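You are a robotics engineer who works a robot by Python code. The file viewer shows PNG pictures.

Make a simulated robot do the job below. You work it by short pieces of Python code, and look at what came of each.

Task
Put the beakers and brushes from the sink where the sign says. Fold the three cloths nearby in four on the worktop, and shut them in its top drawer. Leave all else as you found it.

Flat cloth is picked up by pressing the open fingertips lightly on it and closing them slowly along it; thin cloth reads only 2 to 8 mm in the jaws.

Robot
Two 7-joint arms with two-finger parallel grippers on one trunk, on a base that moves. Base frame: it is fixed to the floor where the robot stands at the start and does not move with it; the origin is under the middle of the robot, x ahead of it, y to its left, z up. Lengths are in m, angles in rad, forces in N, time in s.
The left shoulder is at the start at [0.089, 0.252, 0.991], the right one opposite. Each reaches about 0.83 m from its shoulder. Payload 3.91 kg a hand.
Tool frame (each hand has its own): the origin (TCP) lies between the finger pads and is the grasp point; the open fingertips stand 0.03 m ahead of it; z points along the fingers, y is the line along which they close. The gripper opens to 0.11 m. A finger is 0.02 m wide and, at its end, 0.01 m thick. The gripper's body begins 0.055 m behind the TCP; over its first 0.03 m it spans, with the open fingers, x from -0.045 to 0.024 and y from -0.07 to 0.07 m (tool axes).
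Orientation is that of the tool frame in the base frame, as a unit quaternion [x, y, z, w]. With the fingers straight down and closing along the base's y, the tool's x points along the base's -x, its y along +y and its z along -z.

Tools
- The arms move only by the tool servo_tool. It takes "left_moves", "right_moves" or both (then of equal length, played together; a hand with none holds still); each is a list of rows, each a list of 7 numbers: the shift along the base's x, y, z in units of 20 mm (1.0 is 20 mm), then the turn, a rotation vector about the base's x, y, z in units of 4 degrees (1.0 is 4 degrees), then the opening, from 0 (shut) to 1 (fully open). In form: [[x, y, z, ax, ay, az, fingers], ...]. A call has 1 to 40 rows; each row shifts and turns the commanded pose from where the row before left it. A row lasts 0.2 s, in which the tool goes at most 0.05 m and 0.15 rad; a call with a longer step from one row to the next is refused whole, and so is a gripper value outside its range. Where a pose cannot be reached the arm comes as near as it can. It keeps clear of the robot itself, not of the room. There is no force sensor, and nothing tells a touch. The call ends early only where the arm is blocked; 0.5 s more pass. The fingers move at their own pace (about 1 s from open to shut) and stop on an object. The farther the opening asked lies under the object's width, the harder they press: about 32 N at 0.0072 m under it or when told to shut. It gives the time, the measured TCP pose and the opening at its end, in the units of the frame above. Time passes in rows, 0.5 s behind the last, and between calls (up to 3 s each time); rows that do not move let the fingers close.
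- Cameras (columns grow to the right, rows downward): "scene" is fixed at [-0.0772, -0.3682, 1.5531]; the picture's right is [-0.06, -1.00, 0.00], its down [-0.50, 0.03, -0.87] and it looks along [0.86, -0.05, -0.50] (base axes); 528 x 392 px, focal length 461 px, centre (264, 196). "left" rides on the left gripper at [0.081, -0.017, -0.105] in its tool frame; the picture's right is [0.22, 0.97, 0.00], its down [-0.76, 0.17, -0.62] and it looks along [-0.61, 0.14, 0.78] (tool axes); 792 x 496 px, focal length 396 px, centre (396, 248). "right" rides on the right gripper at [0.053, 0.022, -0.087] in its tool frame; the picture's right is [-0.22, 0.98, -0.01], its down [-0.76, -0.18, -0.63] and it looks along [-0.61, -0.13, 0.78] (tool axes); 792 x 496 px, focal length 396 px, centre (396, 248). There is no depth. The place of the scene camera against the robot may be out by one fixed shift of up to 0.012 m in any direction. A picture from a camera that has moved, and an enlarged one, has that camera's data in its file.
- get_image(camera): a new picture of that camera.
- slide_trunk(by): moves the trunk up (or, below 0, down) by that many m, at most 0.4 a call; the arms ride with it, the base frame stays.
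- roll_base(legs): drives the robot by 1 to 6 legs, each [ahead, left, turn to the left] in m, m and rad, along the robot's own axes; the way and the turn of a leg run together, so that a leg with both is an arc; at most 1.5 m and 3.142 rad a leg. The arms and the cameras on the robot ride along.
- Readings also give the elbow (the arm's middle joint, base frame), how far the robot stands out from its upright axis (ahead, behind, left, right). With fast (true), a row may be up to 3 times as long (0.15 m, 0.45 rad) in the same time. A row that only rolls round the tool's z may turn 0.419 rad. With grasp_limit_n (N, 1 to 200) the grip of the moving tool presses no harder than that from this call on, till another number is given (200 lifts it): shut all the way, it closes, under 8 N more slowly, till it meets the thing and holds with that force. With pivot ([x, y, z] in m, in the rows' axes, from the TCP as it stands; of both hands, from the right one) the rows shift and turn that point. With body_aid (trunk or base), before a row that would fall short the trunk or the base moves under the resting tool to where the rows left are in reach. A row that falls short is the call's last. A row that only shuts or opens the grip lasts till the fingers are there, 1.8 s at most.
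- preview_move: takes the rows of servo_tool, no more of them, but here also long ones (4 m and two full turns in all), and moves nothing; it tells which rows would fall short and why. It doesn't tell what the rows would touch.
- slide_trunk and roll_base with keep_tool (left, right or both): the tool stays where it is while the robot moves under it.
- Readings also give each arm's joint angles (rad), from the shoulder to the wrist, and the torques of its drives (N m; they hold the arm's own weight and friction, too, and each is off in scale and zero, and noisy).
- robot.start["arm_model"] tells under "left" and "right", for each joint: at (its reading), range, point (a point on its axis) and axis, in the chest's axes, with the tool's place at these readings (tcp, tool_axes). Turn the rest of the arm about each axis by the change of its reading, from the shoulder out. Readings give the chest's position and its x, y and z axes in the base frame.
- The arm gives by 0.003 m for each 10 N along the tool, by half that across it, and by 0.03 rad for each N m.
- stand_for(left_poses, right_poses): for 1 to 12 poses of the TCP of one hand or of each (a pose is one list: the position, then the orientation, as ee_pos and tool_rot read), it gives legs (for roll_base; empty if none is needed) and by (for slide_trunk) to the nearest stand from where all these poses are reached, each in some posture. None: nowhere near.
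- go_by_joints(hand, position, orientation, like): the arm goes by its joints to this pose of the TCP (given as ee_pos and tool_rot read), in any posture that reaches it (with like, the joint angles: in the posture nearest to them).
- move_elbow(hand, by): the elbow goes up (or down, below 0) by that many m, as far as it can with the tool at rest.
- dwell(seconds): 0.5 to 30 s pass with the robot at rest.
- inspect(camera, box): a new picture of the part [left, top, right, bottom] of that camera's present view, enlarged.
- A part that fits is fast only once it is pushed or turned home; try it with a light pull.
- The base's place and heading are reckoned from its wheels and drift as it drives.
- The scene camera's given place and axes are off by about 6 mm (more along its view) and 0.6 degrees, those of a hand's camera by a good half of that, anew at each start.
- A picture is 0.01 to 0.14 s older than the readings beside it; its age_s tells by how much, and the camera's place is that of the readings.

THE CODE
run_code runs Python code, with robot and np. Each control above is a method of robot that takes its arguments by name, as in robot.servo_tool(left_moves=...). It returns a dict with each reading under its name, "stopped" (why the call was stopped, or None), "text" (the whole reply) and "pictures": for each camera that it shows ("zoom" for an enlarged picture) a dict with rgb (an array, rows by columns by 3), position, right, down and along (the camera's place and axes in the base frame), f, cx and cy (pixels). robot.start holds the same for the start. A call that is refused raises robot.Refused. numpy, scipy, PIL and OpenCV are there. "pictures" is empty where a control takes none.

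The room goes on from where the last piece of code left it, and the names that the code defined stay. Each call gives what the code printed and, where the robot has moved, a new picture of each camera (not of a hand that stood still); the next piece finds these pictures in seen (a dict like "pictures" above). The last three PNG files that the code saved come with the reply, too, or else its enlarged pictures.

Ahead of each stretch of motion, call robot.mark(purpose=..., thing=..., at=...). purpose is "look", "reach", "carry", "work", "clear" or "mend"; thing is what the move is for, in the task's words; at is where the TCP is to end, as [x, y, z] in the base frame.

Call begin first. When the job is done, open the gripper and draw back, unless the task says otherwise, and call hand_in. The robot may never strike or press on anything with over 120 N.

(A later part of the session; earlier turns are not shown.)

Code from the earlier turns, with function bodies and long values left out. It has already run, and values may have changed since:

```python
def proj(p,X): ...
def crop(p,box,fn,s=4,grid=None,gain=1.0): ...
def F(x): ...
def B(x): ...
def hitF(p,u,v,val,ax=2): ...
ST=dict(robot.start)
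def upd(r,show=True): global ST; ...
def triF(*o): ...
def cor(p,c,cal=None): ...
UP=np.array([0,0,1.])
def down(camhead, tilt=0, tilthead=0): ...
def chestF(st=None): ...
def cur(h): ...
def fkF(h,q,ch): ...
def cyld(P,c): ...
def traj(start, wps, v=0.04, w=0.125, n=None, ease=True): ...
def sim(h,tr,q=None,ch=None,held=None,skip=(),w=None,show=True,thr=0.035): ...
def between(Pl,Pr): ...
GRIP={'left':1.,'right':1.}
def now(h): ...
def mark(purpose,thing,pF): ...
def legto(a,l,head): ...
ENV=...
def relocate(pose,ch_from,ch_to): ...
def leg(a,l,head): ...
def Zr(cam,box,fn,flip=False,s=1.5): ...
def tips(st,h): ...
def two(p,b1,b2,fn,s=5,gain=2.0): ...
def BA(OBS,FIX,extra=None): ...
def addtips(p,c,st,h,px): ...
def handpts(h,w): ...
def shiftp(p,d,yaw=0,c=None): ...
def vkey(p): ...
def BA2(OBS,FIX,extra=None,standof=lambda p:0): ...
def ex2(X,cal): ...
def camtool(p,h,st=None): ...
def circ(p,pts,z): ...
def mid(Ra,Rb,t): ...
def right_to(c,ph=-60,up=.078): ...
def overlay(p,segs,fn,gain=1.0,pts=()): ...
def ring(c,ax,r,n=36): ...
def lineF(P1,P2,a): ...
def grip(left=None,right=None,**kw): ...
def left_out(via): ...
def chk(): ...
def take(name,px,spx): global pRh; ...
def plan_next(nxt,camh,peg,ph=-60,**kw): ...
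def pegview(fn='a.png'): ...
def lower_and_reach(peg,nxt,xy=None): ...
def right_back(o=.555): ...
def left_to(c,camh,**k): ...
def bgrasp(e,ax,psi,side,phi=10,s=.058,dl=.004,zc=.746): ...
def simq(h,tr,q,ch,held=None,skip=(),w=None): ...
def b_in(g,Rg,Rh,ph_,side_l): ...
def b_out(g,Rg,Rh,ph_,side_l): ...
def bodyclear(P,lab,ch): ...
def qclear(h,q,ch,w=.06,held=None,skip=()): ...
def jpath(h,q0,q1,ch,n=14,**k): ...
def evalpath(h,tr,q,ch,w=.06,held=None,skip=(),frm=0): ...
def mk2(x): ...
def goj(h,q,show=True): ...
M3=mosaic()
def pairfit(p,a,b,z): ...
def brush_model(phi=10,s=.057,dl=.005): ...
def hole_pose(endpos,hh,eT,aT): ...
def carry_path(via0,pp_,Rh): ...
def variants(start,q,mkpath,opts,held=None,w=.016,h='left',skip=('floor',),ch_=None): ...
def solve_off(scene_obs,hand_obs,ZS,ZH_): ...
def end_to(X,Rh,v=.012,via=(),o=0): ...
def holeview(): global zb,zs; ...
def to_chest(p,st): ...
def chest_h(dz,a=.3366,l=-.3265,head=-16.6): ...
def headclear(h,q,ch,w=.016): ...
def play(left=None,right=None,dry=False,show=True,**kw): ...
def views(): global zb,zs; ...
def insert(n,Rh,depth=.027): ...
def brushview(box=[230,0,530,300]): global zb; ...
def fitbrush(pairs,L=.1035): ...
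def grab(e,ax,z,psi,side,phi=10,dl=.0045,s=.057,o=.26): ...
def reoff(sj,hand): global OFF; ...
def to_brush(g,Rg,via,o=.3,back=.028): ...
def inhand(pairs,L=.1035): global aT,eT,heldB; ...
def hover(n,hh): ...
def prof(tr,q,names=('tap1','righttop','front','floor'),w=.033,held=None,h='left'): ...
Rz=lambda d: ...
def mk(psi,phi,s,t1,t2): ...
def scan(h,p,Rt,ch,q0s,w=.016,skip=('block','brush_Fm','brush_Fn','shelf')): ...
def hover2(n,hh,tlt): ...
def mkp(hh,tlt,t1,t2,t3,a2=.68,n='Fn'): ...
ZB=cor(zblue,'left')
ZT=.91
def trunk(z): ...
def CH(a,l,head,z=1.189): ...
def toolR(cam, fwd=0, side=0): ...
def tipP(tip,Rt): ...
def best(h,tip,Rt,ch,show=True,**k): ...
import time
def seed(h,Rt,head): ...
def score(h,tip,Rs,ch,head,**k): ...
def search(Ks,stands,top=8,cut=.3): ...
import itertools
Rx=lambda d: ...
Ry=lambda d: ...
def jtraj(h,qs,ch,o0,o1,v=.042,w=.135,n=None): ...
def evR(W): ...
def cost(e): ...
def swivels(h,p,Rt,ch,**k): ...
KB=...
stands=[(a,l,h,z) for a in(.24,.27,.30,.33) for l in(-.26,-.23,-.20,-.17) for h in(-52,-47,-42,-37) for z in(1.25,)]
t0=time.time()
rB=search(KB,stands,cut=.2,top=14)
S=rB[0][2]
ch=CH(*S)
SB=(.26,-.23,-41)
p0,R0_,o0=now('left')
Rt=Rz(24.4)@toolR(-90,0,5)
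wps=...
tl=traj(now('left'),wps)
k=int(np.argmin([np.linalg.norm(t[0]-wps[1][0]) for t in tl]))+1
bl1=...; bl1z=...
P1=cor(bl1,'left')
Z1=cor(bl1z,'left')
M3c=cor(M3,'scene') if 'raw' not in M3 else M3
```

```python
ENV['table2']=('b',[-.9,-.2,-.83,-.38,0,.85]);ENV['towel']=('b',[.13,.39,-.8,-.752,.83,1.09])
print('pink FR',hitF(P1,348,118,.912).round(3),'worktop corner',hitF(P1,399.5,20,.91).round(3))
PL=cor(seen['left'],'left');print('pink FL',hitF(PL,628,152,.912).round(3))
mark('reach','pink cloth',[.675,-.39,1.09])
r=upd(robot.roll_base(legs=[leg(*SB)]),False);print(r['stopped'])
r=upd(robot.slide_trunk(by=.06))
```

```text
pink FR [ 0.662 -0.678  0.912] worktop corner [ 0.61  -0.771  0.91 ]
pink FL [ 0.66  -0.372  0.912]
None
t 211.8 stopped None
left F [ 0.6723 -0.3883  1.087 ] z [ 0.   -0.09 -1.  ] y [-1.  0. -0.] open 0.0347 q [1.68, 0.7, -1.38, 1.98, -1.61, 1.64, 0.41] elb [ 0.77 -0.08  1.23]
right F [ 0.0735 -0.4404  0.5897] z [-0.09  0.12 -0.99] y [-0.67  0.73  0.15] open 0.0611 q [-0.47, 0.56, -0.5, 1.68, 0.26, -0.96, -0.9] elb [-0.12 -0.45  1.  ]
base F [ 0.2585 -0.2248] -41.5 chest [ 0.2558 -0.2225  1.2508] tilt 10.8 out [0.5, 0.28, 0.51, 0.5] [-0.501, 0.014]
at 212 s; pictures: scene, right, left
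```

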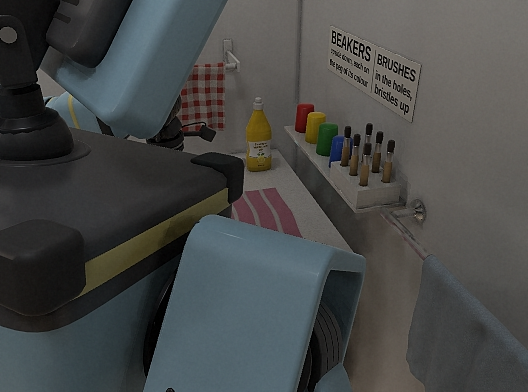

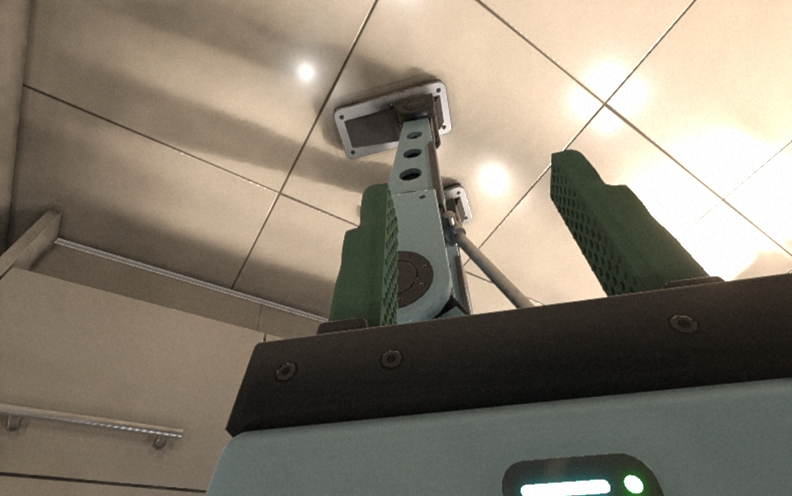

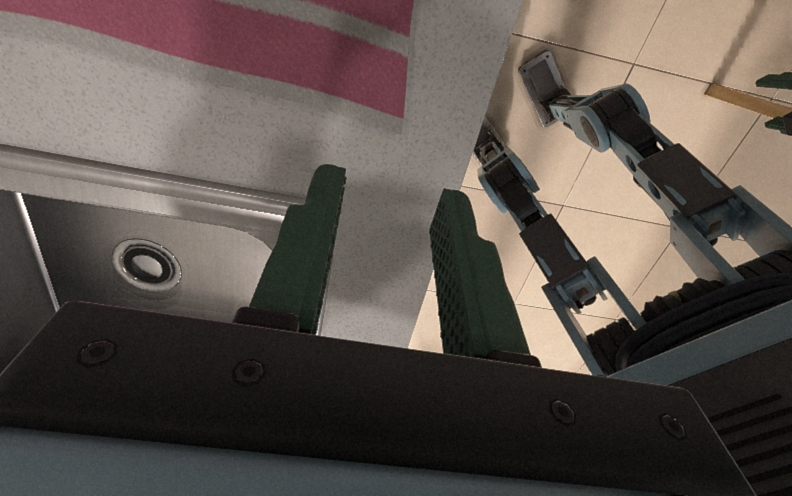

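```python
PL=cor(seen['left'],'left');print('FL',hitF(PL,403,135,.912).round(4),'edge',hitF(PL,413,0,.912).round(4),'worktop edge',hitF(PL,522,0,.91).round(3),hitF(PL,408,346,.91).round(3))
ch=chestF();HEAD=-41.5
RRp=toolR(90,0,12);RLp=toolR(-90,0,5)
RRh=toolR(90,8,12)
tipRh=np.array([.675,-.662,.955]);tipLh=np.array([.678,-.392,.955])
oR=best('right',tipRh,RRh,ch,q0=seed('right',RRh,HEAD));best('right',[.675,-.665,.91],RRp,ch,q0=seed('right',RRp,HEAD))
qR0=np.array(ST['right_joint angles'])
def evR(W):
    tr,qs=jtraj('right',[qR0]+list(W)+[oR['q']],ch,.555,.31)
    e=evalpath('right',tr,qR0,ch,w=.05,frm=0);return e,tr
def cost(e):
    qs=e['qs'];return min(e['d']/.04,e['b']/.03,(qs[:,1].min()+.4)/.33,(2.01-np.abs(qs[:,5]).max())/.3,(2.51-qs[:,3].max())/.2,1.1)-.01*len(qs)-50*e['err']-.15*np.abs(qs[-1]-oR['q']).max()
W=np.array([[.1,.4,-.6,1.9,.35,-1.,-.2],[.8,.15,-.85,1.65,.5,-1.2,.7]])
e,tr=evR(W);c=cost(e);print(c,e['d'],e['wl'],e['b'],len(tr))
rng=np.random.default_rng(0);t0=time.time()
while time.time()-t0<40:
    W2=W+rng.normal(0,.12,W.shape)*(rng.random(W.shape)<.35);e2,tr2=evR(W2);c2=cost(e2)
    if c2>c:W,e,tr,c=W2,e2,tr2,c2
print(c,e['d'],e['wl'],e['b'],len(tr));print(W.round(2))
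for t,q in list(zip(tr,e['qs']))[::2]+[(tr[-1],e['q'])]:print(t[0].round(3),t[1][:,2].round(2),q.round(2),fkF('right',q,ch)[2][3].round(2))
```

```text
FL [ 0.6578 -0.3727  0.912 ] edge [ 0.6697 -0.4533  0.912 ] worktop edge [ 0.605 -0.467  0.91 ] [ 0.605 -0.161  0.91 ]
    right [0.675, -0.662, 0.955] sc 1.06 mg 0.37 d 0.037 b 0.143 ('shelf', 'hand') [1.35, 0.08, -1.07, 1.08, 0.76, -1.64, 1.68] [0.34, -0.63, 1.13]
    right [0.675, -0.665, 0.91] sc 1.17 mg 0.35 d 0.042 b 0.133 ('block', 'fore') [1.38, -0.05, -1.14, 0.77, 0.78, -1.59, 1.58] [0.37, -0.6, 1.14]
-2.922691592353125 -0.04227585378735843 ('righttop', 'hand', 16) -0.07459897675578177 28
0.5693719961208508 0.035465603229252185 ('righttop', 'hand', 28) 0.05963234222864297 29
[[-0.39  0.99 -0.29  2.25  1.47 -0.52 -0.56]
 [ 0.45  0.21 -0.26  2.2   1.16 -1.81  0.59]]
[ 0.086 -0.448  0.598] [-0.02  0.15 -0.99] [-0.47  0.59 -0.47  1.72  0.33 -0.92 -0.91] [-0.13 -0.45  1.01]
[ 0.135 -0.473  0.638] [ 0.2   0.22 -0.96] [-0.49  0.66 -0.39  1.84  0.59 -0.82 -0.92] [-0.14 -0.48  1.02]
[ 0.187 -0.491  0.693] [ 0.41  0.28 -0.87] [-0.49  0.73 -0.32  1.96  0.87 -0.75 -0.91] [-0.14 -0.49  1.03]
[ 0.235 -0.501  0.759] [ 0.58  0.34 -0.74] [-0.5   0.77 -0.24  2.09  1.13 -0.72 -0.86] [-0.14 -0.51  1.04]
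[ 0.276 -0.504  0.83 ] [ 0.7   0.39 -0.59] [-0.49  0.77 -0.15  2.21  1.35 -0.74 -0.74] [-0.14 -0.51  1.04]
[ 0.313 -0.51   0.874] [ 0.74  0.44 -0.51] [-0.37  0.75 -0.14  2.25  1.41 -0.82 -0.45] [-0.12 -0.52  1.02]
[ 0.359 -0.488  0.9  ] [ 0.61  0.59 -0.52] [-0.07  0.71 -0.32  2.24  1.39 -1.05 -0.07] [-0.06 -0.56  0.99]
[ 0.415 -0.481  0.954] [ 0.45  0.66 -0.6 ] [ 0.33  0.61 -0.48  2.22  1.36 -1.35  0.38] [ 0.04 -0.6   0.97]
[ 0.467 -0.502  1.016] [ 0.48  0.57 -0.66] [ 0.59  0.51 -0.5   2.2   1.31 -1.49  0.72] [ 0.11 -0.63  0.98]
[ 0.532 -0.522  1.057] [ 0.53  0.48 -0.7 ] [ 0.81  0.37 -0.55  2.06  1.2  -1.57  1.02] [ 0.19 -0.64  1.  ]
[ 0.591 -0.526  1.053] [ 0.45  0.39 -0.8 ] [ 0.98  0.23 -0.66  1.82  1.09 -1.66  1.23] [ 0.25 -0.63  1.03]
[ 0.631 -0.54   1.029] [ 0.35  0.26 -0.9 ] [ 1.08  0.13 -0.75  1.6   0.96 -1.71  1.37] [ 0.29 -0.62  1.06]
[ 0.655 -0.571  1.004] [ 0.26  0.09 -0.96] [ 1.17  0.07 -0.83  1.38  0.82 -1.73  1.47] [ 0.32 -0.62  1.08]
[ 0.668 -0.622  0.987] [ 0.18 -0.1  -0.98] [ 1.24  0.04 -0.89  1.19  0.68 -1.72  1.56] [ 0.34 -0.61  1.1 ]
[ 0.671 -0.656  0.984] [ 0.14 -0.21 -0.97] [ 1.28  0.03 -0.92  1.08  0.61 -1.7   1.61] [ 0.34 -0.62  1.11]
[ 0.671 -0.656  0.984] [ 0.14 -0.21 -0.97] [ 1.28  0.03 -0.92  1.08  0.61 -1.7   1.61] [ 0.34 -0.62  1.11]
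at 212 s; pictures: none, as the robot has not moved
```

```python
def Rcam(cam,tilt,th):  # tool points tilt deg from straight down toward heading th
    return down(cam,tilt,th)
def mkR(t1,t2,t3,c1=-165,c2=160,c3=115,l1=-.53,l2=-.60):
    return [(np.array([.26,l1,.70]),down(c1,t1,-20),.45),(np.array([.44,l2,.91]),down(c2,t2,-20),.35),(np.array([.575,-.64,1.005]),down(c3,t3,-25),.31),(tipP(tipRh,RRh),RRh,.31)]
o_=variants(now('right'),qR0,mkR,[(30,50,35),(35,60,42),(25,45,35),(35,60,42,-165,160,115,-.55,-.62),(35,55,40,-180,140,105,-.52,-.58)],w=.05,h='right',skip=())
for o in o_:print('%.3f'%o[1]['b'],o[1]['qs'].min(0).round(2),o[1]['qs'].max(0).round(2))
```

```text
(30, 50, 35) 27 q [1.05, -0.37, -0.12, 1.08, -0.3, -1.78, 1.12] elz 1.07 d 0.035 ('righttop', 'hand', 26) mg 0.03 min|q6| 0.74 jump 0.19 err 0.000
(35, 60, 42) 28 q [1.05, -0.37, -0.12, 1.08, -0.3, -1.78, 1.12] elz 1.07 d 0.035 ('righttop', 'hand', 27) mg 0.03 min|q6| 0.61 jump 0.18 err 0.000
(25, 45, 35) 26 q [1.05, -0.37, -0.12, 1.08, -0.29, -1.78, 1.12] elz 1.07 d 0.035 ('righttop', 'hand', 25) mg 0.03 min|q6| 0.86 jump 0.19 err 0.000
(35, 60, 42, -165, 160, 115, -0.55, -0.62) 28 q [1.05, -0.37, -0.12, 1.08, -0.29, -1.78, 1.12] elz 1.07 d 0.035 ('righttop', 'hand', 27) mg 0.03 min|q6| 0.62 jump 0.18 err 0.000
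(35, 55, 40, -180, 140, 105, -0.52, -0.58) 27 q [1.05, -0.37, -0.12, 1.08, -0.29, -1.78, 1.12] elz 1.07 d 0.035 ('righttop', 'hand', 26) mg 0.03 min|q6| 0.61 jump 0.20 err 0.000
-0.081 [-0.52 -0.37 -0.47  1.08 -0.31 -1.79 -0.87] [ 1.05  0.56 -0.09  2.3   0.26 -0.74  1.12]
-0.100 [-0.54 -0.37 -0.47  1.08 -0.31 -1.78 -0.88] [ 1.05  0.56 -0.07  2.27  0.32 -0.61  1.12]
-0.071 [-0.49 -0.37 -0.47  1.08 -0.3  -1.79 -0.87] [ 1.05  0.56 -0.07  2.3   0.24 -0.86  1.12]
-0.087 [-0.52 -0.37 -0.47  1.08 -0.31 -1.78 -0.88] [ 1.05  0.56 -0.06  2.24  0.39 -0.62  1.12]
-0.126 [-0.57 -0.37 -0.47  1.08 -0.29 -1.78 -0.87] [ 1.05  0.56 -0.06  2.31  0.29 -0.61  1.12]
at 212 s; pictures: none, as the robot has not moved
```

```python
for tp,Rt in[([.52,-.61,.99],down(110,32,-25)),([.55,-.62,.99],down(105,30,-25)),([.50,-.60,.99],down(110,40,-25))]:
    os_=swivels('right',tipP(tp,Rt),Rt,ch,q0=seed('right',Rt,HEAD),n=10)
    for o in sorted(os_,key=lambda o:o['q'][1]):
        if not .15<o['q'][1]<.6:continue
        cs=[qclear('right',qR0+(o['q']-qR0)*t,ch,w=.06) for t in np.linspace(0,1,15)]
        tr=traj((tipP(tp,Rt),Rt,.31),[(np.array([.635,-.65,1.0]),mid(Rt,RRh,.6),.31),(tipP(tipRh,RRh),RRh,.31),(tipP([.675,-.665,.912],RRp),RRp,.31)])
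        e=evalpath('right',tr,o['q'],ch,w=.035,skip=('righttop','front'))
        print(tp,o['q'].round(2).tolist(),o['el'].round(2),'mg %.2f'%o['mg'],jpath('right',qR0,o['q'],ch,w=.06),'-> ',e['q'].round(2).tolist(),'%.3f'%e['d'],e['wl'],'%.2f'%e['mg'])
```

```text
[0.52, -0.61, 0.99] [0.65, 0.22, -0.51, 2.19, 0.3, -1.92, 1.2] [ 0.19 -0.58  0.96] mg 0.09 ((0.07, 'righttop', 'hand', 11), 0.039, 0.105, 0.0) ->  [1.2, -0.2, -0.55, 0.78, 0.16, -1.71, 1.35] 0.037 ('shelf', 'hand', 5) 0.10
[0.52, -0.61, 0.99] [0.7, 0.32, -0.59, 2.19, 0.38, -1.88, 1.31] [ 0.18 -0.61  0.98] mg 0.13 ((0.068, 'towel', 'elbow', 13), 0.042, 0.106, 0.0) ->  [1.23, -0.17, -0.65, 0.78, 0.27, -1.7, 1.4] 0.037 ('shelf', 'hand', 5) 0.14
[0.52, -0.61, 0.99] [0.77, 0.4, -0.68, 2.19, 0.46, -1.83, 1.42] [ 0.17 -0.64  1.  ] mg 0.18 ((0.041, 'towel', 'elbow', 13), 0.045, 0.106, 0.0) ->  [1.26, -0.14, -0.75, 0.78, 0.38, -1.69, 1.44] 0.037 ('shelf', 'hand', 5) 0.18
[0.52, -0.61, 0.99] [0.85, 0.48, -0.78, 2.19, 0.54, -1.78, 1.52] [ 0.17 -0.66  1.02] mg 0.23 ((0.016, 'towel', 'elbow', 13), 0.048, 0.108, 0.0) ->  [1.29, -0.11, -0.86, 0.78, 0.49, -1.67, 1.48] 0.018 ('towel', 'elbow', 0) 0.23
[0.52, -0.61, 0.99] [0.94, 0.55, -0.88, 2.19, 0.6, -1.72, 1.62] [ 0.16 -0.68  1.04] mg 0.29 ((-0.005, 'towel', 'elbow', 13), 0.05, 0.109, 0.0) ->  [1.32, -0.08, -0.96, 0.78, 0.6, -1.65, 1.52] -0.003 ('towel', 'elbow', 0) 0.29
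[0.55, -0.62, 0.99] [0.73, 0.19, -0.53, 2.06, 0.32, -1.9, 1.28] [ 0.22 -0.59  0.98] mg 0.11 ((0.045, 'front', 'hand', 11), 0.042, 0.11, 0.0) ->  [1.21, -0.19, -0.59, 0.78, 0.2, -1.71, 1.37] 0.038 ('shelf', 'hand', 4) 0.11
[0.55, -0.62, 0.99] [0.79, 0.28, -0.62, 2.06, 0.41, -1.86, 1.39] [ 0.21 -0.62  0.99] mg 0.15 ((0.045, 'righttop', 'hand', 11), 0.045, 0.11, 0.0) ->  [1.24, -0.16, -0.7, 0.78, 0.32, -1.7, 1.42] 0.038 ('shelf', 'hand', 4) 0.15
[0.55, -0.62, 0.99] [0.86, 0.36, -0.71, 2.06, 0.5, -1.81, 1.5] [ 0.2  -0.64  1.01] mg 0.19 ((0.036, 'towel', 'elbow', 13), 0.048, 0.11, 0.0) ->  [1.27, -0.12, -0.8, 0.78, 0.43, -1.68, 1.46] 0.038 ('shelf', 'hand', 4) 0.20
[0.55, -0.62, 0.99] [0.93, 0.43, -0.81, 2.06, 0.58, -1.76, 1.59] [ 0.2  -0.66  1.03] mg 0.25 ((0.013, 'towel', 'elbow', 13), 0.051, 0.111, 0.0) ->  [1.3, -0.1, -0.9, 0.78, 0.54, -1.66, 1.5] 0.015 ('towel', 'elbow', 0) 0.25
[0.55, -0.62, 0.99] [1.02, 0.5, -0.91, 2.06, 0.65, -1.69, 1.68] [ 0.19 -0.68  1.06] mg 0.31 ((-0.008, 'towel', 'elbow', 13), 0.051, 0.112, 0.0) ->  [1.34, -0.07, -1.01, 0.78, 0.65, -1.63, 1.54] -0.004 ('towel', 'elbow', 0) 0.31
[0.55, -0.62, 0.99] [1.11, 0.55, -1.03, 2.06, 0.71, -1.63, 1.76] [ 0.19 -0.7   1.08] mg 0.38 ((-0.025, 'towel', 'elbow', 13), 0.051, 0.113, 0.0) ->  [1.37, -0.05, -1.12, 0.78, 0.76, -1.6, 1.57] -0.021 ('towel', 'elbow', 0) 0.35
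[0.55, -0.62, 0.99] [1.21, 0.6, -1.15, 2.06, 0.77, -1.56, 1.84] [ 0.19 -0.72  1.11] mg 0.45 ((-0.036, 'towel', 'elbow', 13), 0.05, 0.115, 0.0) ->  [1.41, -0.03, -1.22, 0.78, 0.87, -1.57, 1.61] -0.031 ('towel', 'elbow', 0) 0.37
[0.5, -0.6, 0.99] [0.46, 0.18, -0.45, 2.34, 0.14, -1.81, 1.09] [ 0.16 -0.54  0.94] mg 0.17 ((0.089, 'righttop', 'hand', 11), 0.029, 0.101, 0.0) ->  [1.18, -0.25, -0.43, 0.78, 0.02, -1.72, 1.3] 0.037 ('shelf', 'hand', 6) 0.15
[0.5, -0.6, 0.99] [0.51, 0.29, -0.52, 2.34, 0.21, -1.79, 1.21] [ 0.15 -0.57  0.95] mg 0.17 ((0.089, 'righttop', 'hand', 11), 0.034, 0.1, 0.0) ->  [1.2, -0.21, -0.53, 0.78, 0.14, -1.71, 1.34] 0.037 ('shelf', 'hand', 6) 0.19
[0.5, -0.6, 0.99] [0.58, 0.38, -0.6, 2.34, 0.28, -1.76, 1.33] [ 0.14 -0.6   0.96] mg 0.17 ((0.077, 'towel', 'elbow', 13), 0.038, 0.101, 0.0) ->  [1.22, -0.18, -0.63, 0.78, 0.25, -1.7, 1.39] 0.037 ('shelf', 'hand', 6) 0.22
[0.5, -0.6, 0.99] [0.65, 0.47, -0.69, 2.34, 0.34, -1.72, 1.45] [ 0.13 -0.63  0.98] mg 0.17 ((0.048, 'towel', 'elbow', 13), 0.041, 0.102, 0.0) ->  [1.25, -0.14, -0.73, 0.78, 0.36, -1.69, 1.43] 0.037 ('shelf', 'hand', 6) 0.24
[0.5, -0.6, 0.99] [0.74, 0.55, -0.79, 2.34, 0.39, -1.68, 1.56] [ 0.13 -0.66  1.01] mg 0.17 ((0.022, 'towel', 'elbow', 13), 0.044, 0.104, 0.0) ->  [1.28, -0.11, -0.84, 0.78, 0.47, -1.67, 1.47] 0.022 ('towel', 'elbow', 0) 0.25
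at 212 s; pictures: none, as the robot has not moved
```

```python
res=[]
for a_,l_,z_ in itertools.product((.54,.59),(-.50,-.55,-.60),(.96,1.0)):
  for tilt,th in((25,-25),(35,-25),(30,0),(40,0)):
    tp=[a_,l_,z_];Rt=down(110,tilt,th)
    for o in swivels('right',tipP(tp,Rt),Rt,ch,q0=seed('right',Rt,HEAD),n=8):
        if not(.1<o['q'][1]<.6 and o['mg']>.26 and o['d']>.035):continue
        jp=jpath('right',qR0,o['q'],ch,w=.06)
        if jp[0][0]<.035 or jp[1]<.025:continue
        tr=traj((tipP(tp,Rt),Rt,.31),[(tipP([.64,(l_-.662*2)/3,(z_+.955)/2+.01],mid(Rt,RRh,.55)),mid(Rt,RRh,.55),.31),(tipP(tipRh,RRh),RRh,.31),(tipP([.675,-.665,.912],RRp),RRp,.31)])
        e=evalpath('right',tr,o['q'],ch,w=.035,skip=('righttop','front'))
        res.append((round(min(e['mg']/.3,e['d']/.035,jp[0][0]/.04),2),tp,tilt,th,o['q'].round(2).tolist(),jp[:2],e['q'].round(2).tolist(),round(e['d'],3),e['wl'],round(e['mg'],2)))
res.sort(key=lambda x:-x[0])
for x in res[:8]:print(x)
```

```text
(np.float64(0.95), [0.54, -0.55, 0.96], 40, 0, [0.68, 0.48, -0.76, 2.21, 0.56, -1.46, 1.55], ((0.044, 'towel', 'elbow', 13), 0.042), [1.3, -0.1, -0.89, 0.78, 0.52, -1.66, 1.49], np.float64(0.037), ('shelf', 'hand', 6), np.float64(0.28))
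(np.float64(0.9), [0.54, -0.6, 0.96], 40, 0, [0.65, 0.5, -0.62, 2.13, 0.65, -1.43, 1.4], ((0.042, 'towel', 'elbow', 13), 0.053), [1.28, -0.11, -0.84, 0.78, 0.47, -1.67, 1.48], np.float64(0.038), ('shelf', 'hand', 6), np.float64(0.27))
(np.float64(0.88), [0.54, -0.5, 0.96], 30, 0, [0.79, 0.34, -0.89, 2.19, 0.57, -1.71, 1.68], ((0.047, 'righttop', 'hand', 12), 0.03), [1.3, -0.1, -0.91, 0.78, 0.55, -1.66, 1.5], np.float64(0.038), ('shelf', 'hand', 6), np.float64(0.26))
(np.float64(0.86), [0.54, -0.55, 0.96], 40, 0, [0.6, 0.39, -0.66, 2.21, 0.52, -1.52, 1.45], ((0.054, 'righttop', 'hand', 12), 0.039), [1.26, -0.13, -0.79, 0.78, 0.42, -1.68, 1.45], np.float64(0.037), ('shelf', 'hand', 6), np.float64(0.26))
(np.float64(0.84), [0.54, -0.6, 1.0], 40, 0, [0.69, 0.44, -0.54, 2.17, 0.68, -1.57, 1.39], ((0.044, 'towel', 'elbow', 13), 0.053), [1.27, -0.12, -0.81, 0.78, 0.44, -1.68, 1.46], np.float64(0.038), ('shelf', 'hand', 6), np.float64(0.25))
(np.float64(0.83), [0.54, -0.6, 0.96], 40, 0, [0.58, 0.4, -0.52, 2.13, 0.61, -1.5, 1.3], ((0.054, 'righttop', 'hand', 12), 0.05), [1.25, -0.14, -0.74, 0.78, 0.37, -1.69, 1.44], np.float64(0.038), ('shelf', 'hand', 6), np.float64(0.25))
(np.float64(0.82), [0.54, -0.55, 0.96], 30, 0, [0.74, 0.36, -0.72, 2.13, 0.61, -1.7, 1.51], ((0.047, 'righttop', 'hand', 12), 0.041), [1.28, -0.11, -0.83, 0.78, 0.47, -1.67, 1.47], np.float64(0.037), ('shelf', 'hand', 5), np.float64(0.25))
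(np.float64(0.8), [0.54, -0.6, 0.96], 30, 0, [0.72, 0.38, -0.59, 2.06, 0.65, -1.68, 1.36], ((0.047, 'righttop', 'hand', 12), 0.051), [1.26, -0.13, -0.78, 0.78, 0.41, -1.68, 1.45], np.float64(0.038), ('shelf', 'hand', 5), np.float64(0.24))
at 212 s; pictures: none, as the robot has not moved
```

```python
mark('reach','pink cloth',tipP(tipRh,RRh))
r=goj('right',res[0][4])
p0,Rt,_=now('right')
tr=traj(now('right'),[(tipP([.635,-.62,.97],mid(Rt,RRh,.55)),mid(Rt,RRh,.55),.31),(tipP(tipRh,RRh),RRh,.31)],v=.03)
tl=traj(now('left'),[(tipP(tipLh,RLp),RLp,.31)],n=len(tr))
_=sim('right',tr,w=.035,thr=.05);_=sim('left',tl,w=.035,thr=.05)
if not r['stopped'] and 'every' in play(tl,tr,dry=True): r=play(tl,tr)
```

```text
t 215.6 stopped None
left F [ 0.6718 -0.3883  1.0899] z [ 0.   -0.09 -1.  ] y [-1.  0. -0.] open 0.0347 q [1.68, 0.7, -1.38, 1.98, -1.61, 1.64, 0.41] elb [ 0.77 -0.08  1.23]
right F [ 0.5201 -0.5521  0.9834] z [ 0.64 -0.   -0.77] y [0.72 0.35 0.6 ] open 0.0611 q [0.68, 0.49, -0.77, 2.21, 0.56, -1.45, 1.56] elb [ 0.14 -0.64  0.99]
base F [ 0.2585 -0.2248] -41.5 chest [ 0.2543 -0.2216  1.2518] tilt 10.5 out [0.49, 0.28, 0.51, 0.47] [-0.501, 0.014]
right 8 rows err 0.0000 q [1.25, 0.0, -0.85, 1.07, 0.54, -1.71, 1.58] elb [ 0.34 -0.61  1.1 ] margin j6 0.29 {'front': (0.039, 'hand', 7), 'righttop': (0.037, 'hand', 7), 'shelf': (0.037, 'hand', 7), 'block': (0.043, 'hand', 7), 'railR': (0.048, 'elbow', 3), 'towel': (0.039, 'elbow', 1)}
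left 8 rows err 0.0000 q [1.51, 0.7, -1.49, 1.93, -1.81, 1.48, 0.37] elb [ 0.76 -0.08  1.18] margin j6 0.38 {'front': (0.042, 'hand', 7), 'righttop': (0.04, 'hand', 7)}
preview 8 every row is in reach
t 217.7 stopped None
left F [ 0.6778 -0.3897  0.9851] z [ 0.   -0.09 -1.  ] y [-1. -0. -0.] open 0.0347 q [1.5, 0.7, -1.48, 1.93, -1.81, 1.49, 0.37] elb [ 0.76 -0.08  1.18]
right F [ 0.6706 -0.656   0.9845] z [ 0.13 -0.21 -0.97] y [ 0.99 -0.    0.14] open 0.0342 q [1.25, 0.0, -0.84, 1.07, 0.53, -1.72, 1.57] elb [ 0.34 -0.61  1.1 ]
base F [ 0.2585 -0.2248] -41.5 chest [ 0.2543 -0.2217  1.2519] tilt 10.4 out [0.64, 0.28, 0.51, 0.32] [-0.501, 0.014]
 miss left [-0.2 -0.4  0.2] 0.17
 miss right [-0.3 -0.3  0.4] 0.25
at 218 s; pictures: scene, right, left
```

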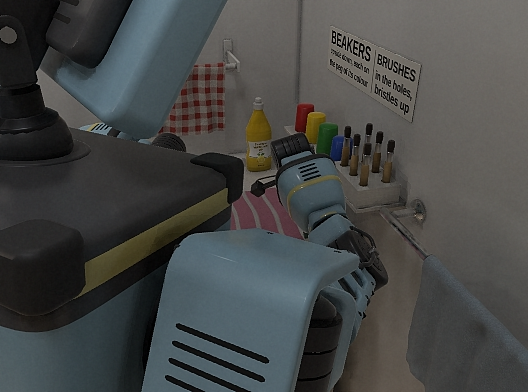

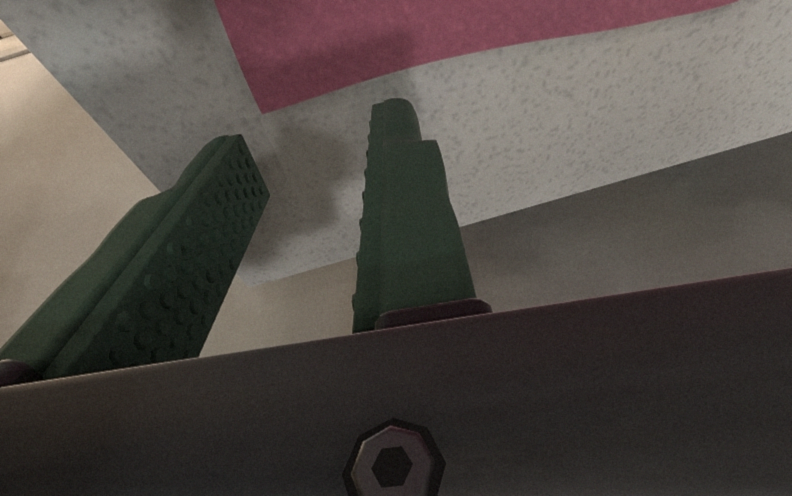

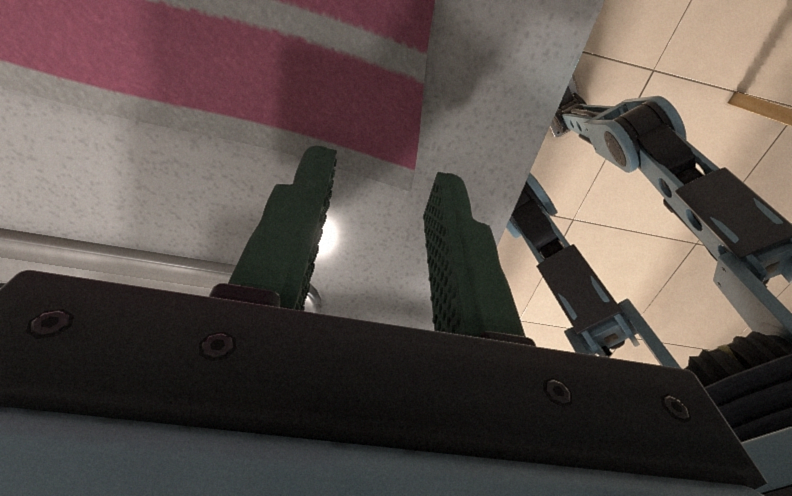

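```python
PL2=cor(seen['left'],'left');PR=cor(seen['right'],'right')
print('FL',hitF(PL2,411,189,.912).round(4),triF((PL,403,135),(PL2,411,189)))
print('left edge',hitF(PL2,290,150,.912).round(4),'front',hitF(PL2,436,0,.912).round(4))
print('FR',hitF(PR,262,113,.912).round(4),'front',hitF(PR,215,0,.912).round(4),'right edge',hitF(PR,440,60,.912).round(4),hitF(PR,735,2,.912).round(4))
for z_ in(.9,.91,.92):print(z_,'top: front',hitF(PR,60,85,z_).round(4),'right',hitF(PR,465,222,z_).round(4),hitF(PR,790,131,z_).round(4),'FR',hitF(PR,262,113,z_).round(4))
def tips(h,pic):
    p_,R_,o=cur(h);w_=ST[h+'_opening']
    return [proj(pic,B(p_+R_@np.array([x,y*w_/2,.03]))).round(1).tolist() for y in(-1,1) for x in(-.01,.01)]
print(tips('left',PL2),tips('right',PR))
```

```text
FL [ 0.6604 -0.3739  0.912 ] (array([ 0.6572, -0.3682,  0.8986]), [0.001, 0.001])
left edge [ 0.7188 -0.3815  0.912 ] front [ 0.6696 -0.4514  0.912 ]
FR [ 0.6551 -0.6693  0.912 ] front [ 0.6586 -0.6335  0.912 ] right edge [ 0.7207 -0.67    0.912 ] [ 0.83   -0.6819  0.912 ]
0.9 top: front [ 0.5949 -0.6455  0.9   ] right [ 0.7254 -0.7695  0.9   ] [ 0.9094 -0.7727  0.9   ] FR [ 0.6518 -0.6752  0.9   ]
0.91 top: front [ 0.6016 -0.6426  0.91  ] right [ 0.7232 -0.7582  0.91  ] [ 0.8948 -0.7611  0.91  ] FR [ 0.6546 -0.6703  0.91  ]
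0.92 top: front [ 0.6082 -0.6396  0.92  ] right [ 0.721  -0.7469  0.92  ] [ 0.8801 -0.7496  0.92  ] FR [ 0.6574 -0.6654  0.92  ]
[[331.7, 200.6], [338.5, 151.5], [422.0, 216.9], [436.5, 171.0]] [[268.8, 195.4], [237.1, 130.0], [383.9, 172.0], [365.1, 100.9]]
at 218 s; pictures: none, as the robot has not moved
```

```python
RRp=toolR(90,0,10)
def tipnow(h): p_,R_,_=cur(h);return p_+R_[:,2]*.03
def both(wl,wr,v=.03,w=.125,n=None):
    mk=lambda ws:[(tipP(t,R_),R_,o) for t,R_,o in ws]
    n=n or max(len(traj(now(h),mk(ws),v=v,w=w)) for h,ws in(('left',wl),('right',wr)) if ws)
    return [traj(now(h),mk(ws),n=n) if ws else None for h,ws in(('left',wl),('right',wr))]
def rep():
    for h in('left','right'):print(' tip',h,tipnow(h).round(4),'tq',np.round(ST[h+'_joint torques'],1).tolist())
cL=np.array([.6845,-.398,.911]);cR=np.array([.678,-.664,.911])
rep()
tl,tr=both([(cL+UP*.012,RLp,.31),(cL,RLp,.31)],[(cR+UP*.012,RRp,.31),(cR,RRp,.31)],v=.012)
mark('reach','pink cloth',tl[-1][0]);r=play(tl,tr);rep()
```

```text
tip left [ 0.6779 -0.3923  0.9552] tq [16.2, 1.4, 7.2, 2.4, -0.0, -0.4, -0.3]
 tip right [ 0.6746 -0.6623  0.9554] tq [18.6, -2.1, 5.0, 6.3, -0.4, 0.3, 0.0]
t 220.0 stopped None
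left F [ 0.6844 -0.3956  0.9413] z [ 0.   -0.08 -1.  ] y [-1. -0. -0.] open 0.0347 q [1.43, 0.68, -1.52, 1.85, -1.88, 1.42, 0.34] elb [ 0.76 -0.08  1.16]
right F [ 0.6789 -0.6582  0.9452] z [ 0.   -0.18 -0.98] y [ 1. -0.  0.] open 0.0342 q [1.31, -0.13, -0.86, 0.71, 0.53, -1.64, 1.47] elb [ 0.37 -0.58  1.13]
base F [ 0.2585 -0.2248] -41.5 chest [ 0.2536 -0.2211  1.252 ] tilt 10.4 out [0.66, 0.28, 0.5, 0.31] [-0.501, 0.014]
 miss left [-0.1 -0.2  0.4] 0.28
 miss right [0.9 0.5 4.7] 0.48
 tip left [ 0.6845 -0.3981  0.9114] tq [17.3, 1.2, 7.4, 2.4, 0.1, -0.2, -0.4]
 tip right [ 0.6791 -0.6637  0.9157] tq [14.4, -2.9, 2.7, 4.4, 0.3, 0.4, 0.0]
at 220 s; pictures: scene, right, left
```

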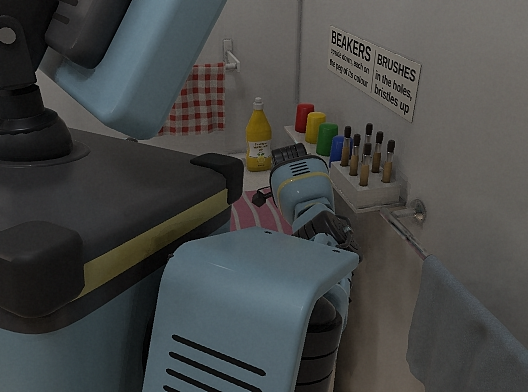

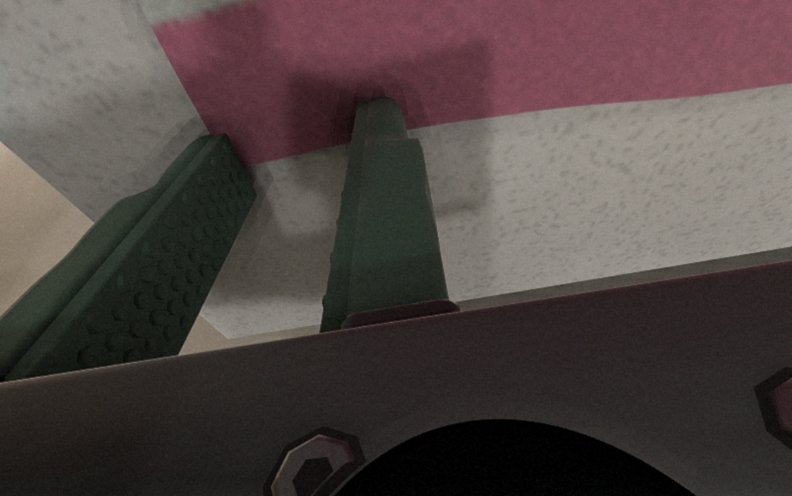

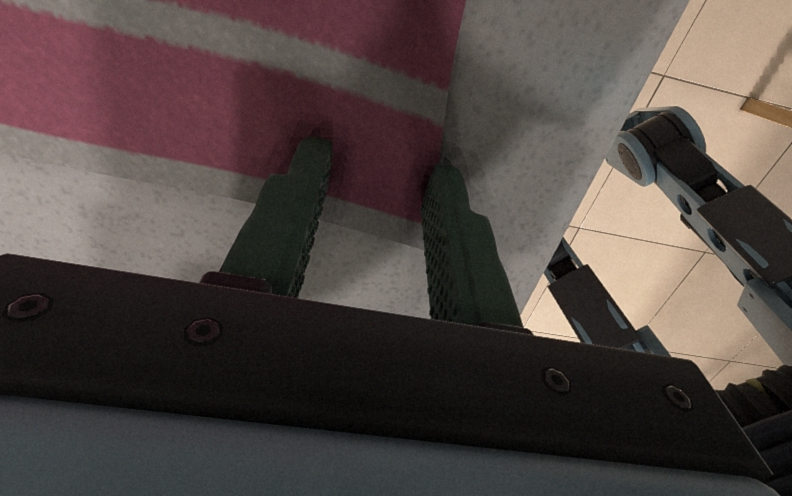

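```python
HOLD={'left':None,'right':None};_now=now
def now(h):
    return _now(h) if HOLD[h] is None else (HOLD[h][0].copy(),HOLD[h][1].copy(),GRIP[h])
def playc(tl=None,tr=None,keep=True,**kw):
    r=play(tl,tr,**kw)
    for h,t in(('left',tl),('right',tr)):
        if t:HOLD[h]=(t[-1][0].copy(),t[-1][1].copy()) if keep and not r['stopped'] else None
    return r
HOLD['left']=tl[-1][:2];HOLD['right']=tr[-1][:2]
cL[2]=.906;cR[2]=.912
tl,tr=both([(cL,RLp,.31)],[(cR,RRp,.31)],n=2)
r=playc(tl,tr);rep()
def zoomtips(h,fn,half=130):
    p_,R_,_=cur(h);pic=robot.get_image(camera=h)['pictures'][h];u,v=proj(pic,B(p_+R_[:,2]*.03))
    hv=half*496/792;u=np.clip(u,half,792-half);v=np.clip(v,hv,496-hv)
    z_=robot.inspect(camera=h,box=[int(u-half),int(v-hv),int(u+half),int(v+hv)])['pictures']['zoom']
    crop(z_,(0,0,z_['rgb'].shape[1],z_['rgb'].shape[0]),fn,1,50,1.9);return z_
zL=zoomtips('left','a.png');zR=zoomtips('right','b.png')
```

```text
t 221.0 stopped None
left F [ 0.6848 -0.396   0.9402] z [ 0.01 -0.09 -1.  ] y [-1. -0. -0.] open 0.0347 q [1.43, 0.67, -1.52, 1.85, -1.89, 1.41, 0.33] elb [ 0.76 -0.08  1.16]
right F [ 0.6788 -0.6581  0.9452] z [ 0.   -0.17 -0.99] y [ 1. -0.  0.] open 0.0342 q [1.31, -0.13, -0.86, 0.7, 0.54, -1.64, 1.46] elb [ 0.37 -0.58  1.13]
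base F [ 0.2585 -0.2248] -41.5 chest [ 0.2534 -0.2206  1.2521] tilt 10.3 out [0.66, 0.28, 0.5, 0.31] [-0.501, 0.014]
 miss left [ 0.3 -0.6  4.3] 0.31
 miss right [0.8 0.7 3.7] 0.21
 tip left [ 0.6849 -0.3985  0.9103] tq [13.6, 0.6, 4.1, 2.1, 0.1, -0.4, -0.3]
 tip right [ 0.6788 -0.6633  0.9156] tq [15.6, -2.5, 3.0, 4.2, -0.0, 0.2, -0.1]
at 221 s; pictures: scene, a.png, b.png
```

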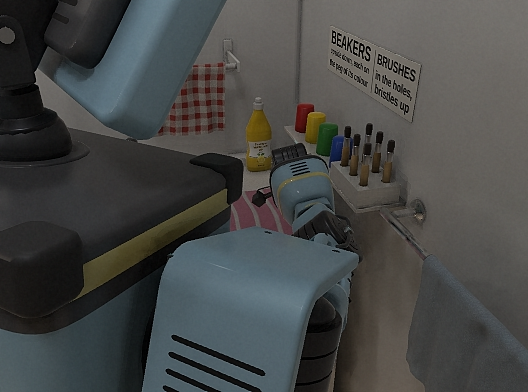

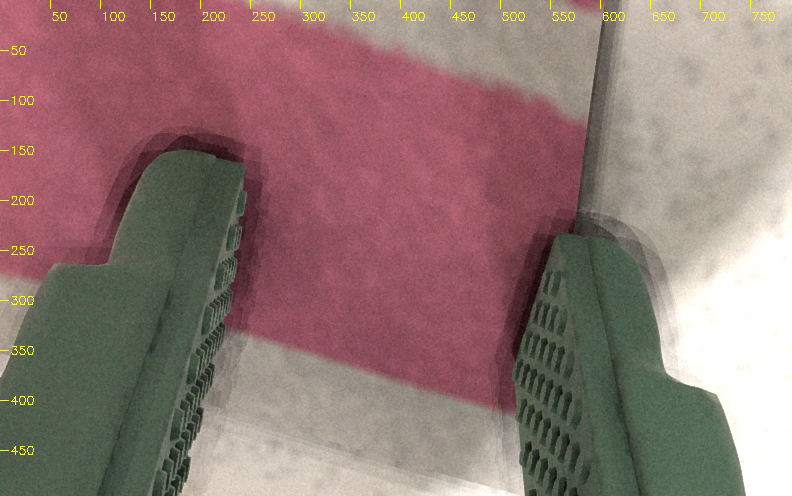

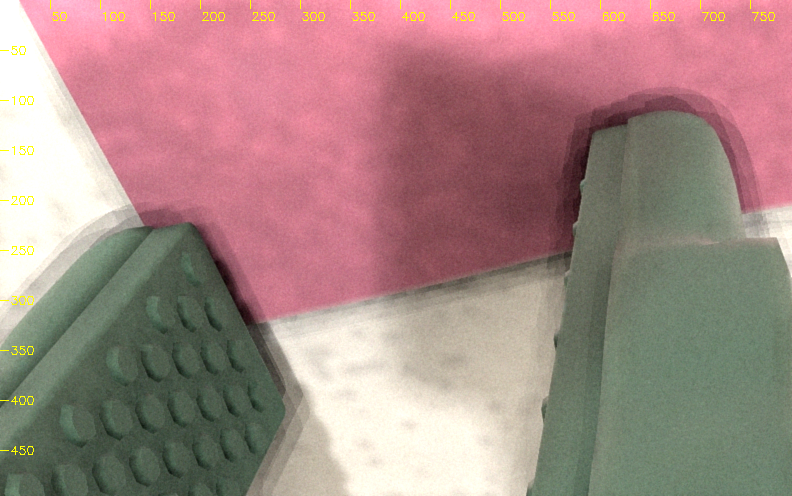

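```python
def pinchrows(h,dirv,n=8,o0=None,comp=.5,rise=0.001):
    p_,R_,o=now(h);o0=o if o0 is None else o0;w_=o0*.11;dirv=np.array(dirv,float)
    out=[(p_+dirv*w_*comp*min(1,(i+1.6)/n)+UP*rise*(i+1)/n,R_,o0*(1-(i+1)/n)) for i in range(n)]
    return out+[out[-1]]
tl=pinchrows('left',[1,0,0]);tr=pinchrows('right',[1,0,0])
mark('work','pink cloth',tl[-1][0]);r=playc(tl,tr);rep()
zL=zoomtips('left','a.png');zR=zoomtips('right','b.png')
```

```text
t 223.4 stopped None
left F [ 0.7016 -0.397   0.9403] z [-0.   -0.09 -1.  ] y [-1.  0.  0.] open 0.0067 q [1.43, 0.68, -1.51, 1.8, -1.87, 1.4, 0.27] elb [ 0.76 -0.08  1.16]
right F [ 0.6954 -0.6577  0.9445] z [ 0.   -0.18 -0.98] y [1.   0.01 0.  ] open 0.0075 q [1.39, -0.22, -0.85, 0.48, 0.54, -1.54, 1.4] elb [ 0.4  -0.56  1.15]
base F [ 0.2585 -0.2248] -41.5 chest [ 0.2539 -0.2213  1.252 ] tilt 10.4 out [0.67, 0.28, 0.5, 0.32] [-0.501, 0.014]
 miss left [ 0.1 -1.7  3.4] 0.28
 miss right [0.4 1.1 2. ] 0.38
 tip left [ 0.7016 -0.3996  0.9104] tq [15.4, 1.0, 5.7, 1.7, -0.1, -0.2, -0.3]
 tip right [ 0.6955 -0.663   0.915 ] tq [18.7, -2.5, 2.6, 5.4, -0.2, 0.2, -0.0]
at 223 s; pictures: scene, right, left, a.png, b.png
```

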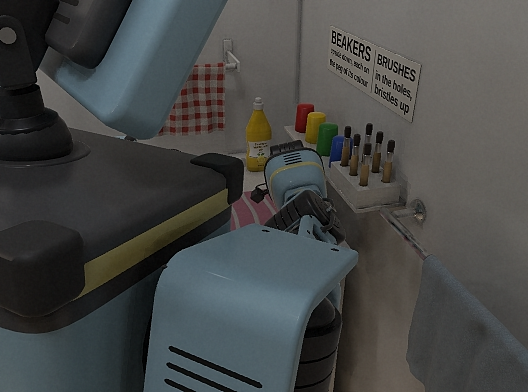

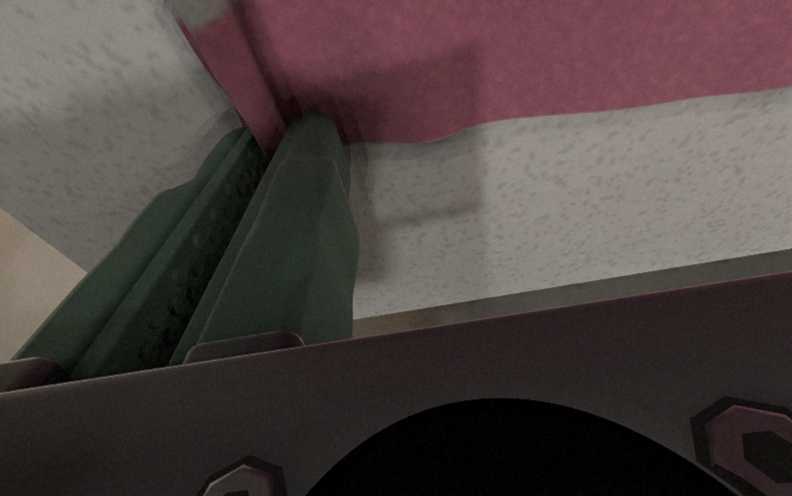

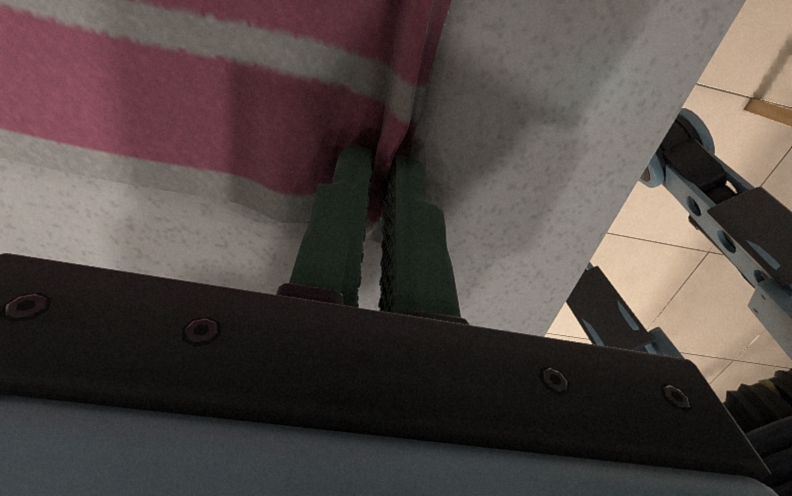

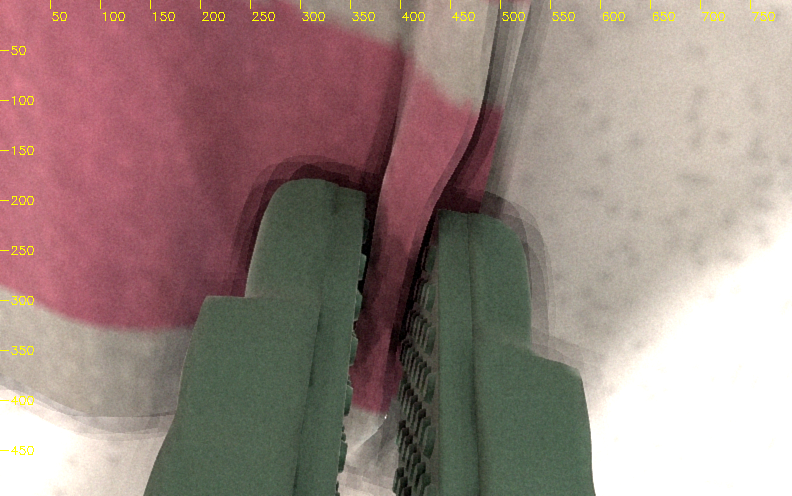

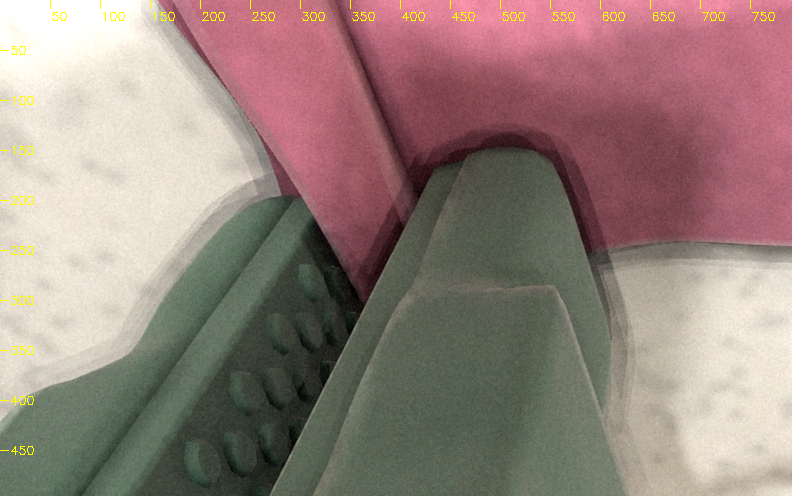

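```python
ZS_={'left':.9095,'right':.9135}   # cloth surface in each hand's frame
def LP(a,h,f=0,s=5,l=-.398,o=0):return (np.array([a,l,ZS_['left']+h]),toolR(-90,f,s),o)
def RP(a,h,f=0,s=12,l=-.664,o=0):return (np.array([a-.006,l,ZS_['right']+h]),toolR(90,f,s),o)
tl1,tr1=both([LP(.685,.014),LP(.63,.035,3),LP(.562,.05,5,8)],[RP(.685,.014,6),RP(.63,.035,22),RP(.562,.05,35)],v=.022)
tl2=traj(tl1[-1],[(tipP(t,R_),R_,o) for t,R_,o in[LP(.60,.088,0,12),LP(.658,.104,-5,14)]],n=6)
tr2=traj(tr1[-1],[(tipP(t,R_),R_,o) for t,R_,o in[RP(.60,.088,36,13),RP(.658,.104,32,14)]],n=6)
tl=tl1+tl2;tr=tr1+tr2
for h,t in(('left',tl),('right',tr)):
    e=evalpath(h,t,ST[h+'_joint angles'],chestF(),w=.008,skip=('front','righttop'));print(h,len(t),e['q'].round(2),'%.3f'%e['d'],e['wl'],'b %.3f mg %.2f'%(e['b'],e['mg']),e['qs'].min(0).round(2),e['qs'].max(0).round(2))
print(play(tl,tr,dry=True))
```

```text
left 15 [ 1.51  0.78 -1.35  2.04 -1.72  1.43  0.4 ] 0.097 ('tap1', 'elbow', 13) b 0.126 mg 0.32 [ 1.44  0.51 -1.53  1.83 -1.99  1.42  0.3 ] [ 1.51  0.78 -1.35  2.2  -1.72  1.6   0.8 ]
right 15 [ 1.06  0.22 -0.74  1.65  0.48 -1.61  1.73] 0.027 ('towel', 'elbow', 10) b 0.126 mg 0.27 [ 0.77 -0.13 -0.86  0.71  0.48 -1.68  1.47] [ 1.32  0.47 -0.66  1.99  0.52 -1.52  1.76]
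preview 15 every row is in reach
every row is in reach
at 223 s; pictures: scene
```

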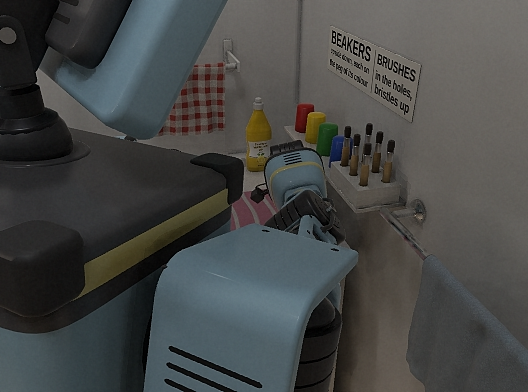

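```python
mark('work','pink cloth',tl[-1][0]);r=playc(tl,tr);rep()
```

```text
t 227.5 stopped None
left F [ 0.6609 -0.3909  1.042 ] z [-0.08 -0.24 -0.97] y [-1.    0.    0.08] open 0.0067 q [1.51, 0.78, -1.35, 2.05, -1.72, 1.44, 0.4] elb [ 0.77 -0.05  1.19]
right F [ 0.6364 -0.6562  1.0418] z [ 0.51 -0.24 -0.82] y [0.85 0.   0.53] open 0.0074 q [1.06, 0.23, -0.74, 1.66, 0.48, -1.61, 1.73] elb [ 0.27 -0.64  1.06]
base F [ 0.2585 -0.2248] -41.5 chest [ 0.2545 -0.2217  1.2518] tilt 10.4 out [0.6, 0.28, 0.53, 0.38] [-0.501, 0.014]
 miss left [ 0.4 -0.2 -0.5] 0.29
 miss right [-0.2  0.5 -0.4] 0.3
 tip left [ 0.6585 -0.3982  1.013 ] tq [15.6, 0.5, 7.5, 1.9, 0.0, -0.6, -0.2]
 tip right [ 0.6518 -0.6635  1.0171] tq [16.7, -0.9, 6.0, 5.8, -0.4, 0.5, -0.0]
at 228 s; pictures: scene, right, left
```

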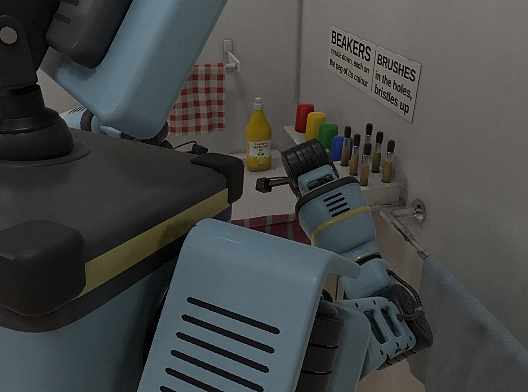

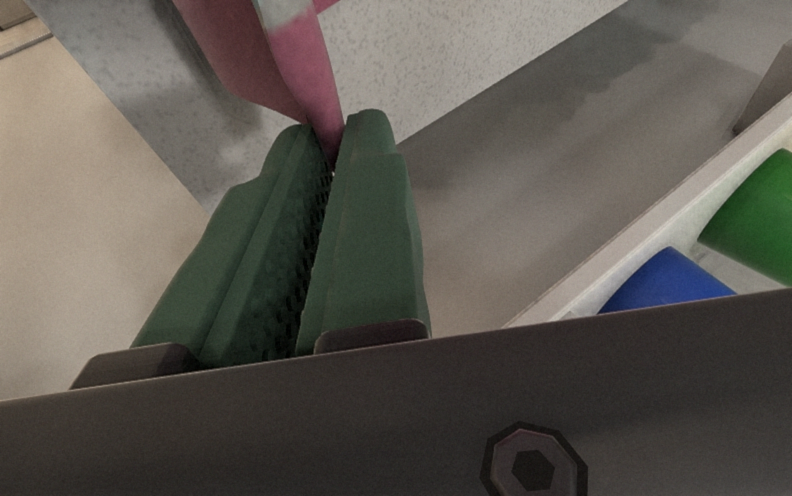

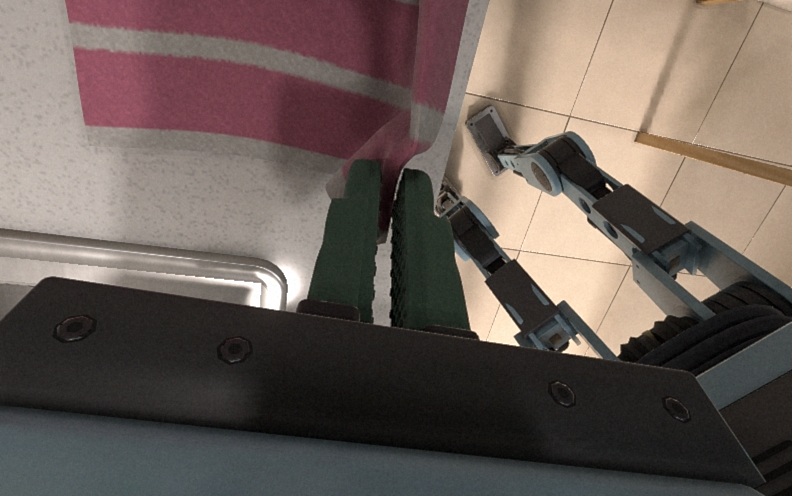

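```python
PL=cor(seen['left'],'left');PR=cor(seen['right'],'right')
print('far left corner',hitF(PL,88,145,.909).round(4),'far edge',hitF(PL,65,0,.909).round(4),'left edge',hitF(PL,220,134,.909).round(4),hitF(PL,330,171,.909).round(4))
print('right edge',hitF(PR,316,14,.913).round(4),hitF(PR,340,0,.913).round(4))
print('old', [hitF(cor(M3,'scene'),u*4/3,v*4/3,.912).round(3) for u,v in[(505,605),(568,597),(620,587),(668,579),(730,574),(829,563),(535,811),(929,747)]])
zs=robot.inspect(camera='scene',box=[220,170,340,260])['pictures']['zoom'];crop(zs,(0,0,528,392),'a.png',2,50,2.2)
```

```text
far left corner [ 0.8094 -0.3662  0.909 ] far edge [ 0.8125 -0.4357  0.909 ] left edge [ 0.7411 -0.3849  0.909 ] [ 0.6771 -0.3741  0.909 ]
right edge [ 0.6975 -0.6712  0.913 ] [ 0.7111 -0.6706  0.913 ]
old [array([ 0.959, -0.376,  0.912]), array([ 0.957, -0.433,  0.912]), array([ 0.963, -0.482,  0.912]), array([ 0.965, -0.528,  0.912]), array([ 0.959, -0.586,  0.912]), array([ 0.954, -0.682,  0.912]), array([ 0.656, -0.37 ,  0.912]), array([ 0.652, -0.671,  0.912])]
at 228 s; pictures: a.png
```

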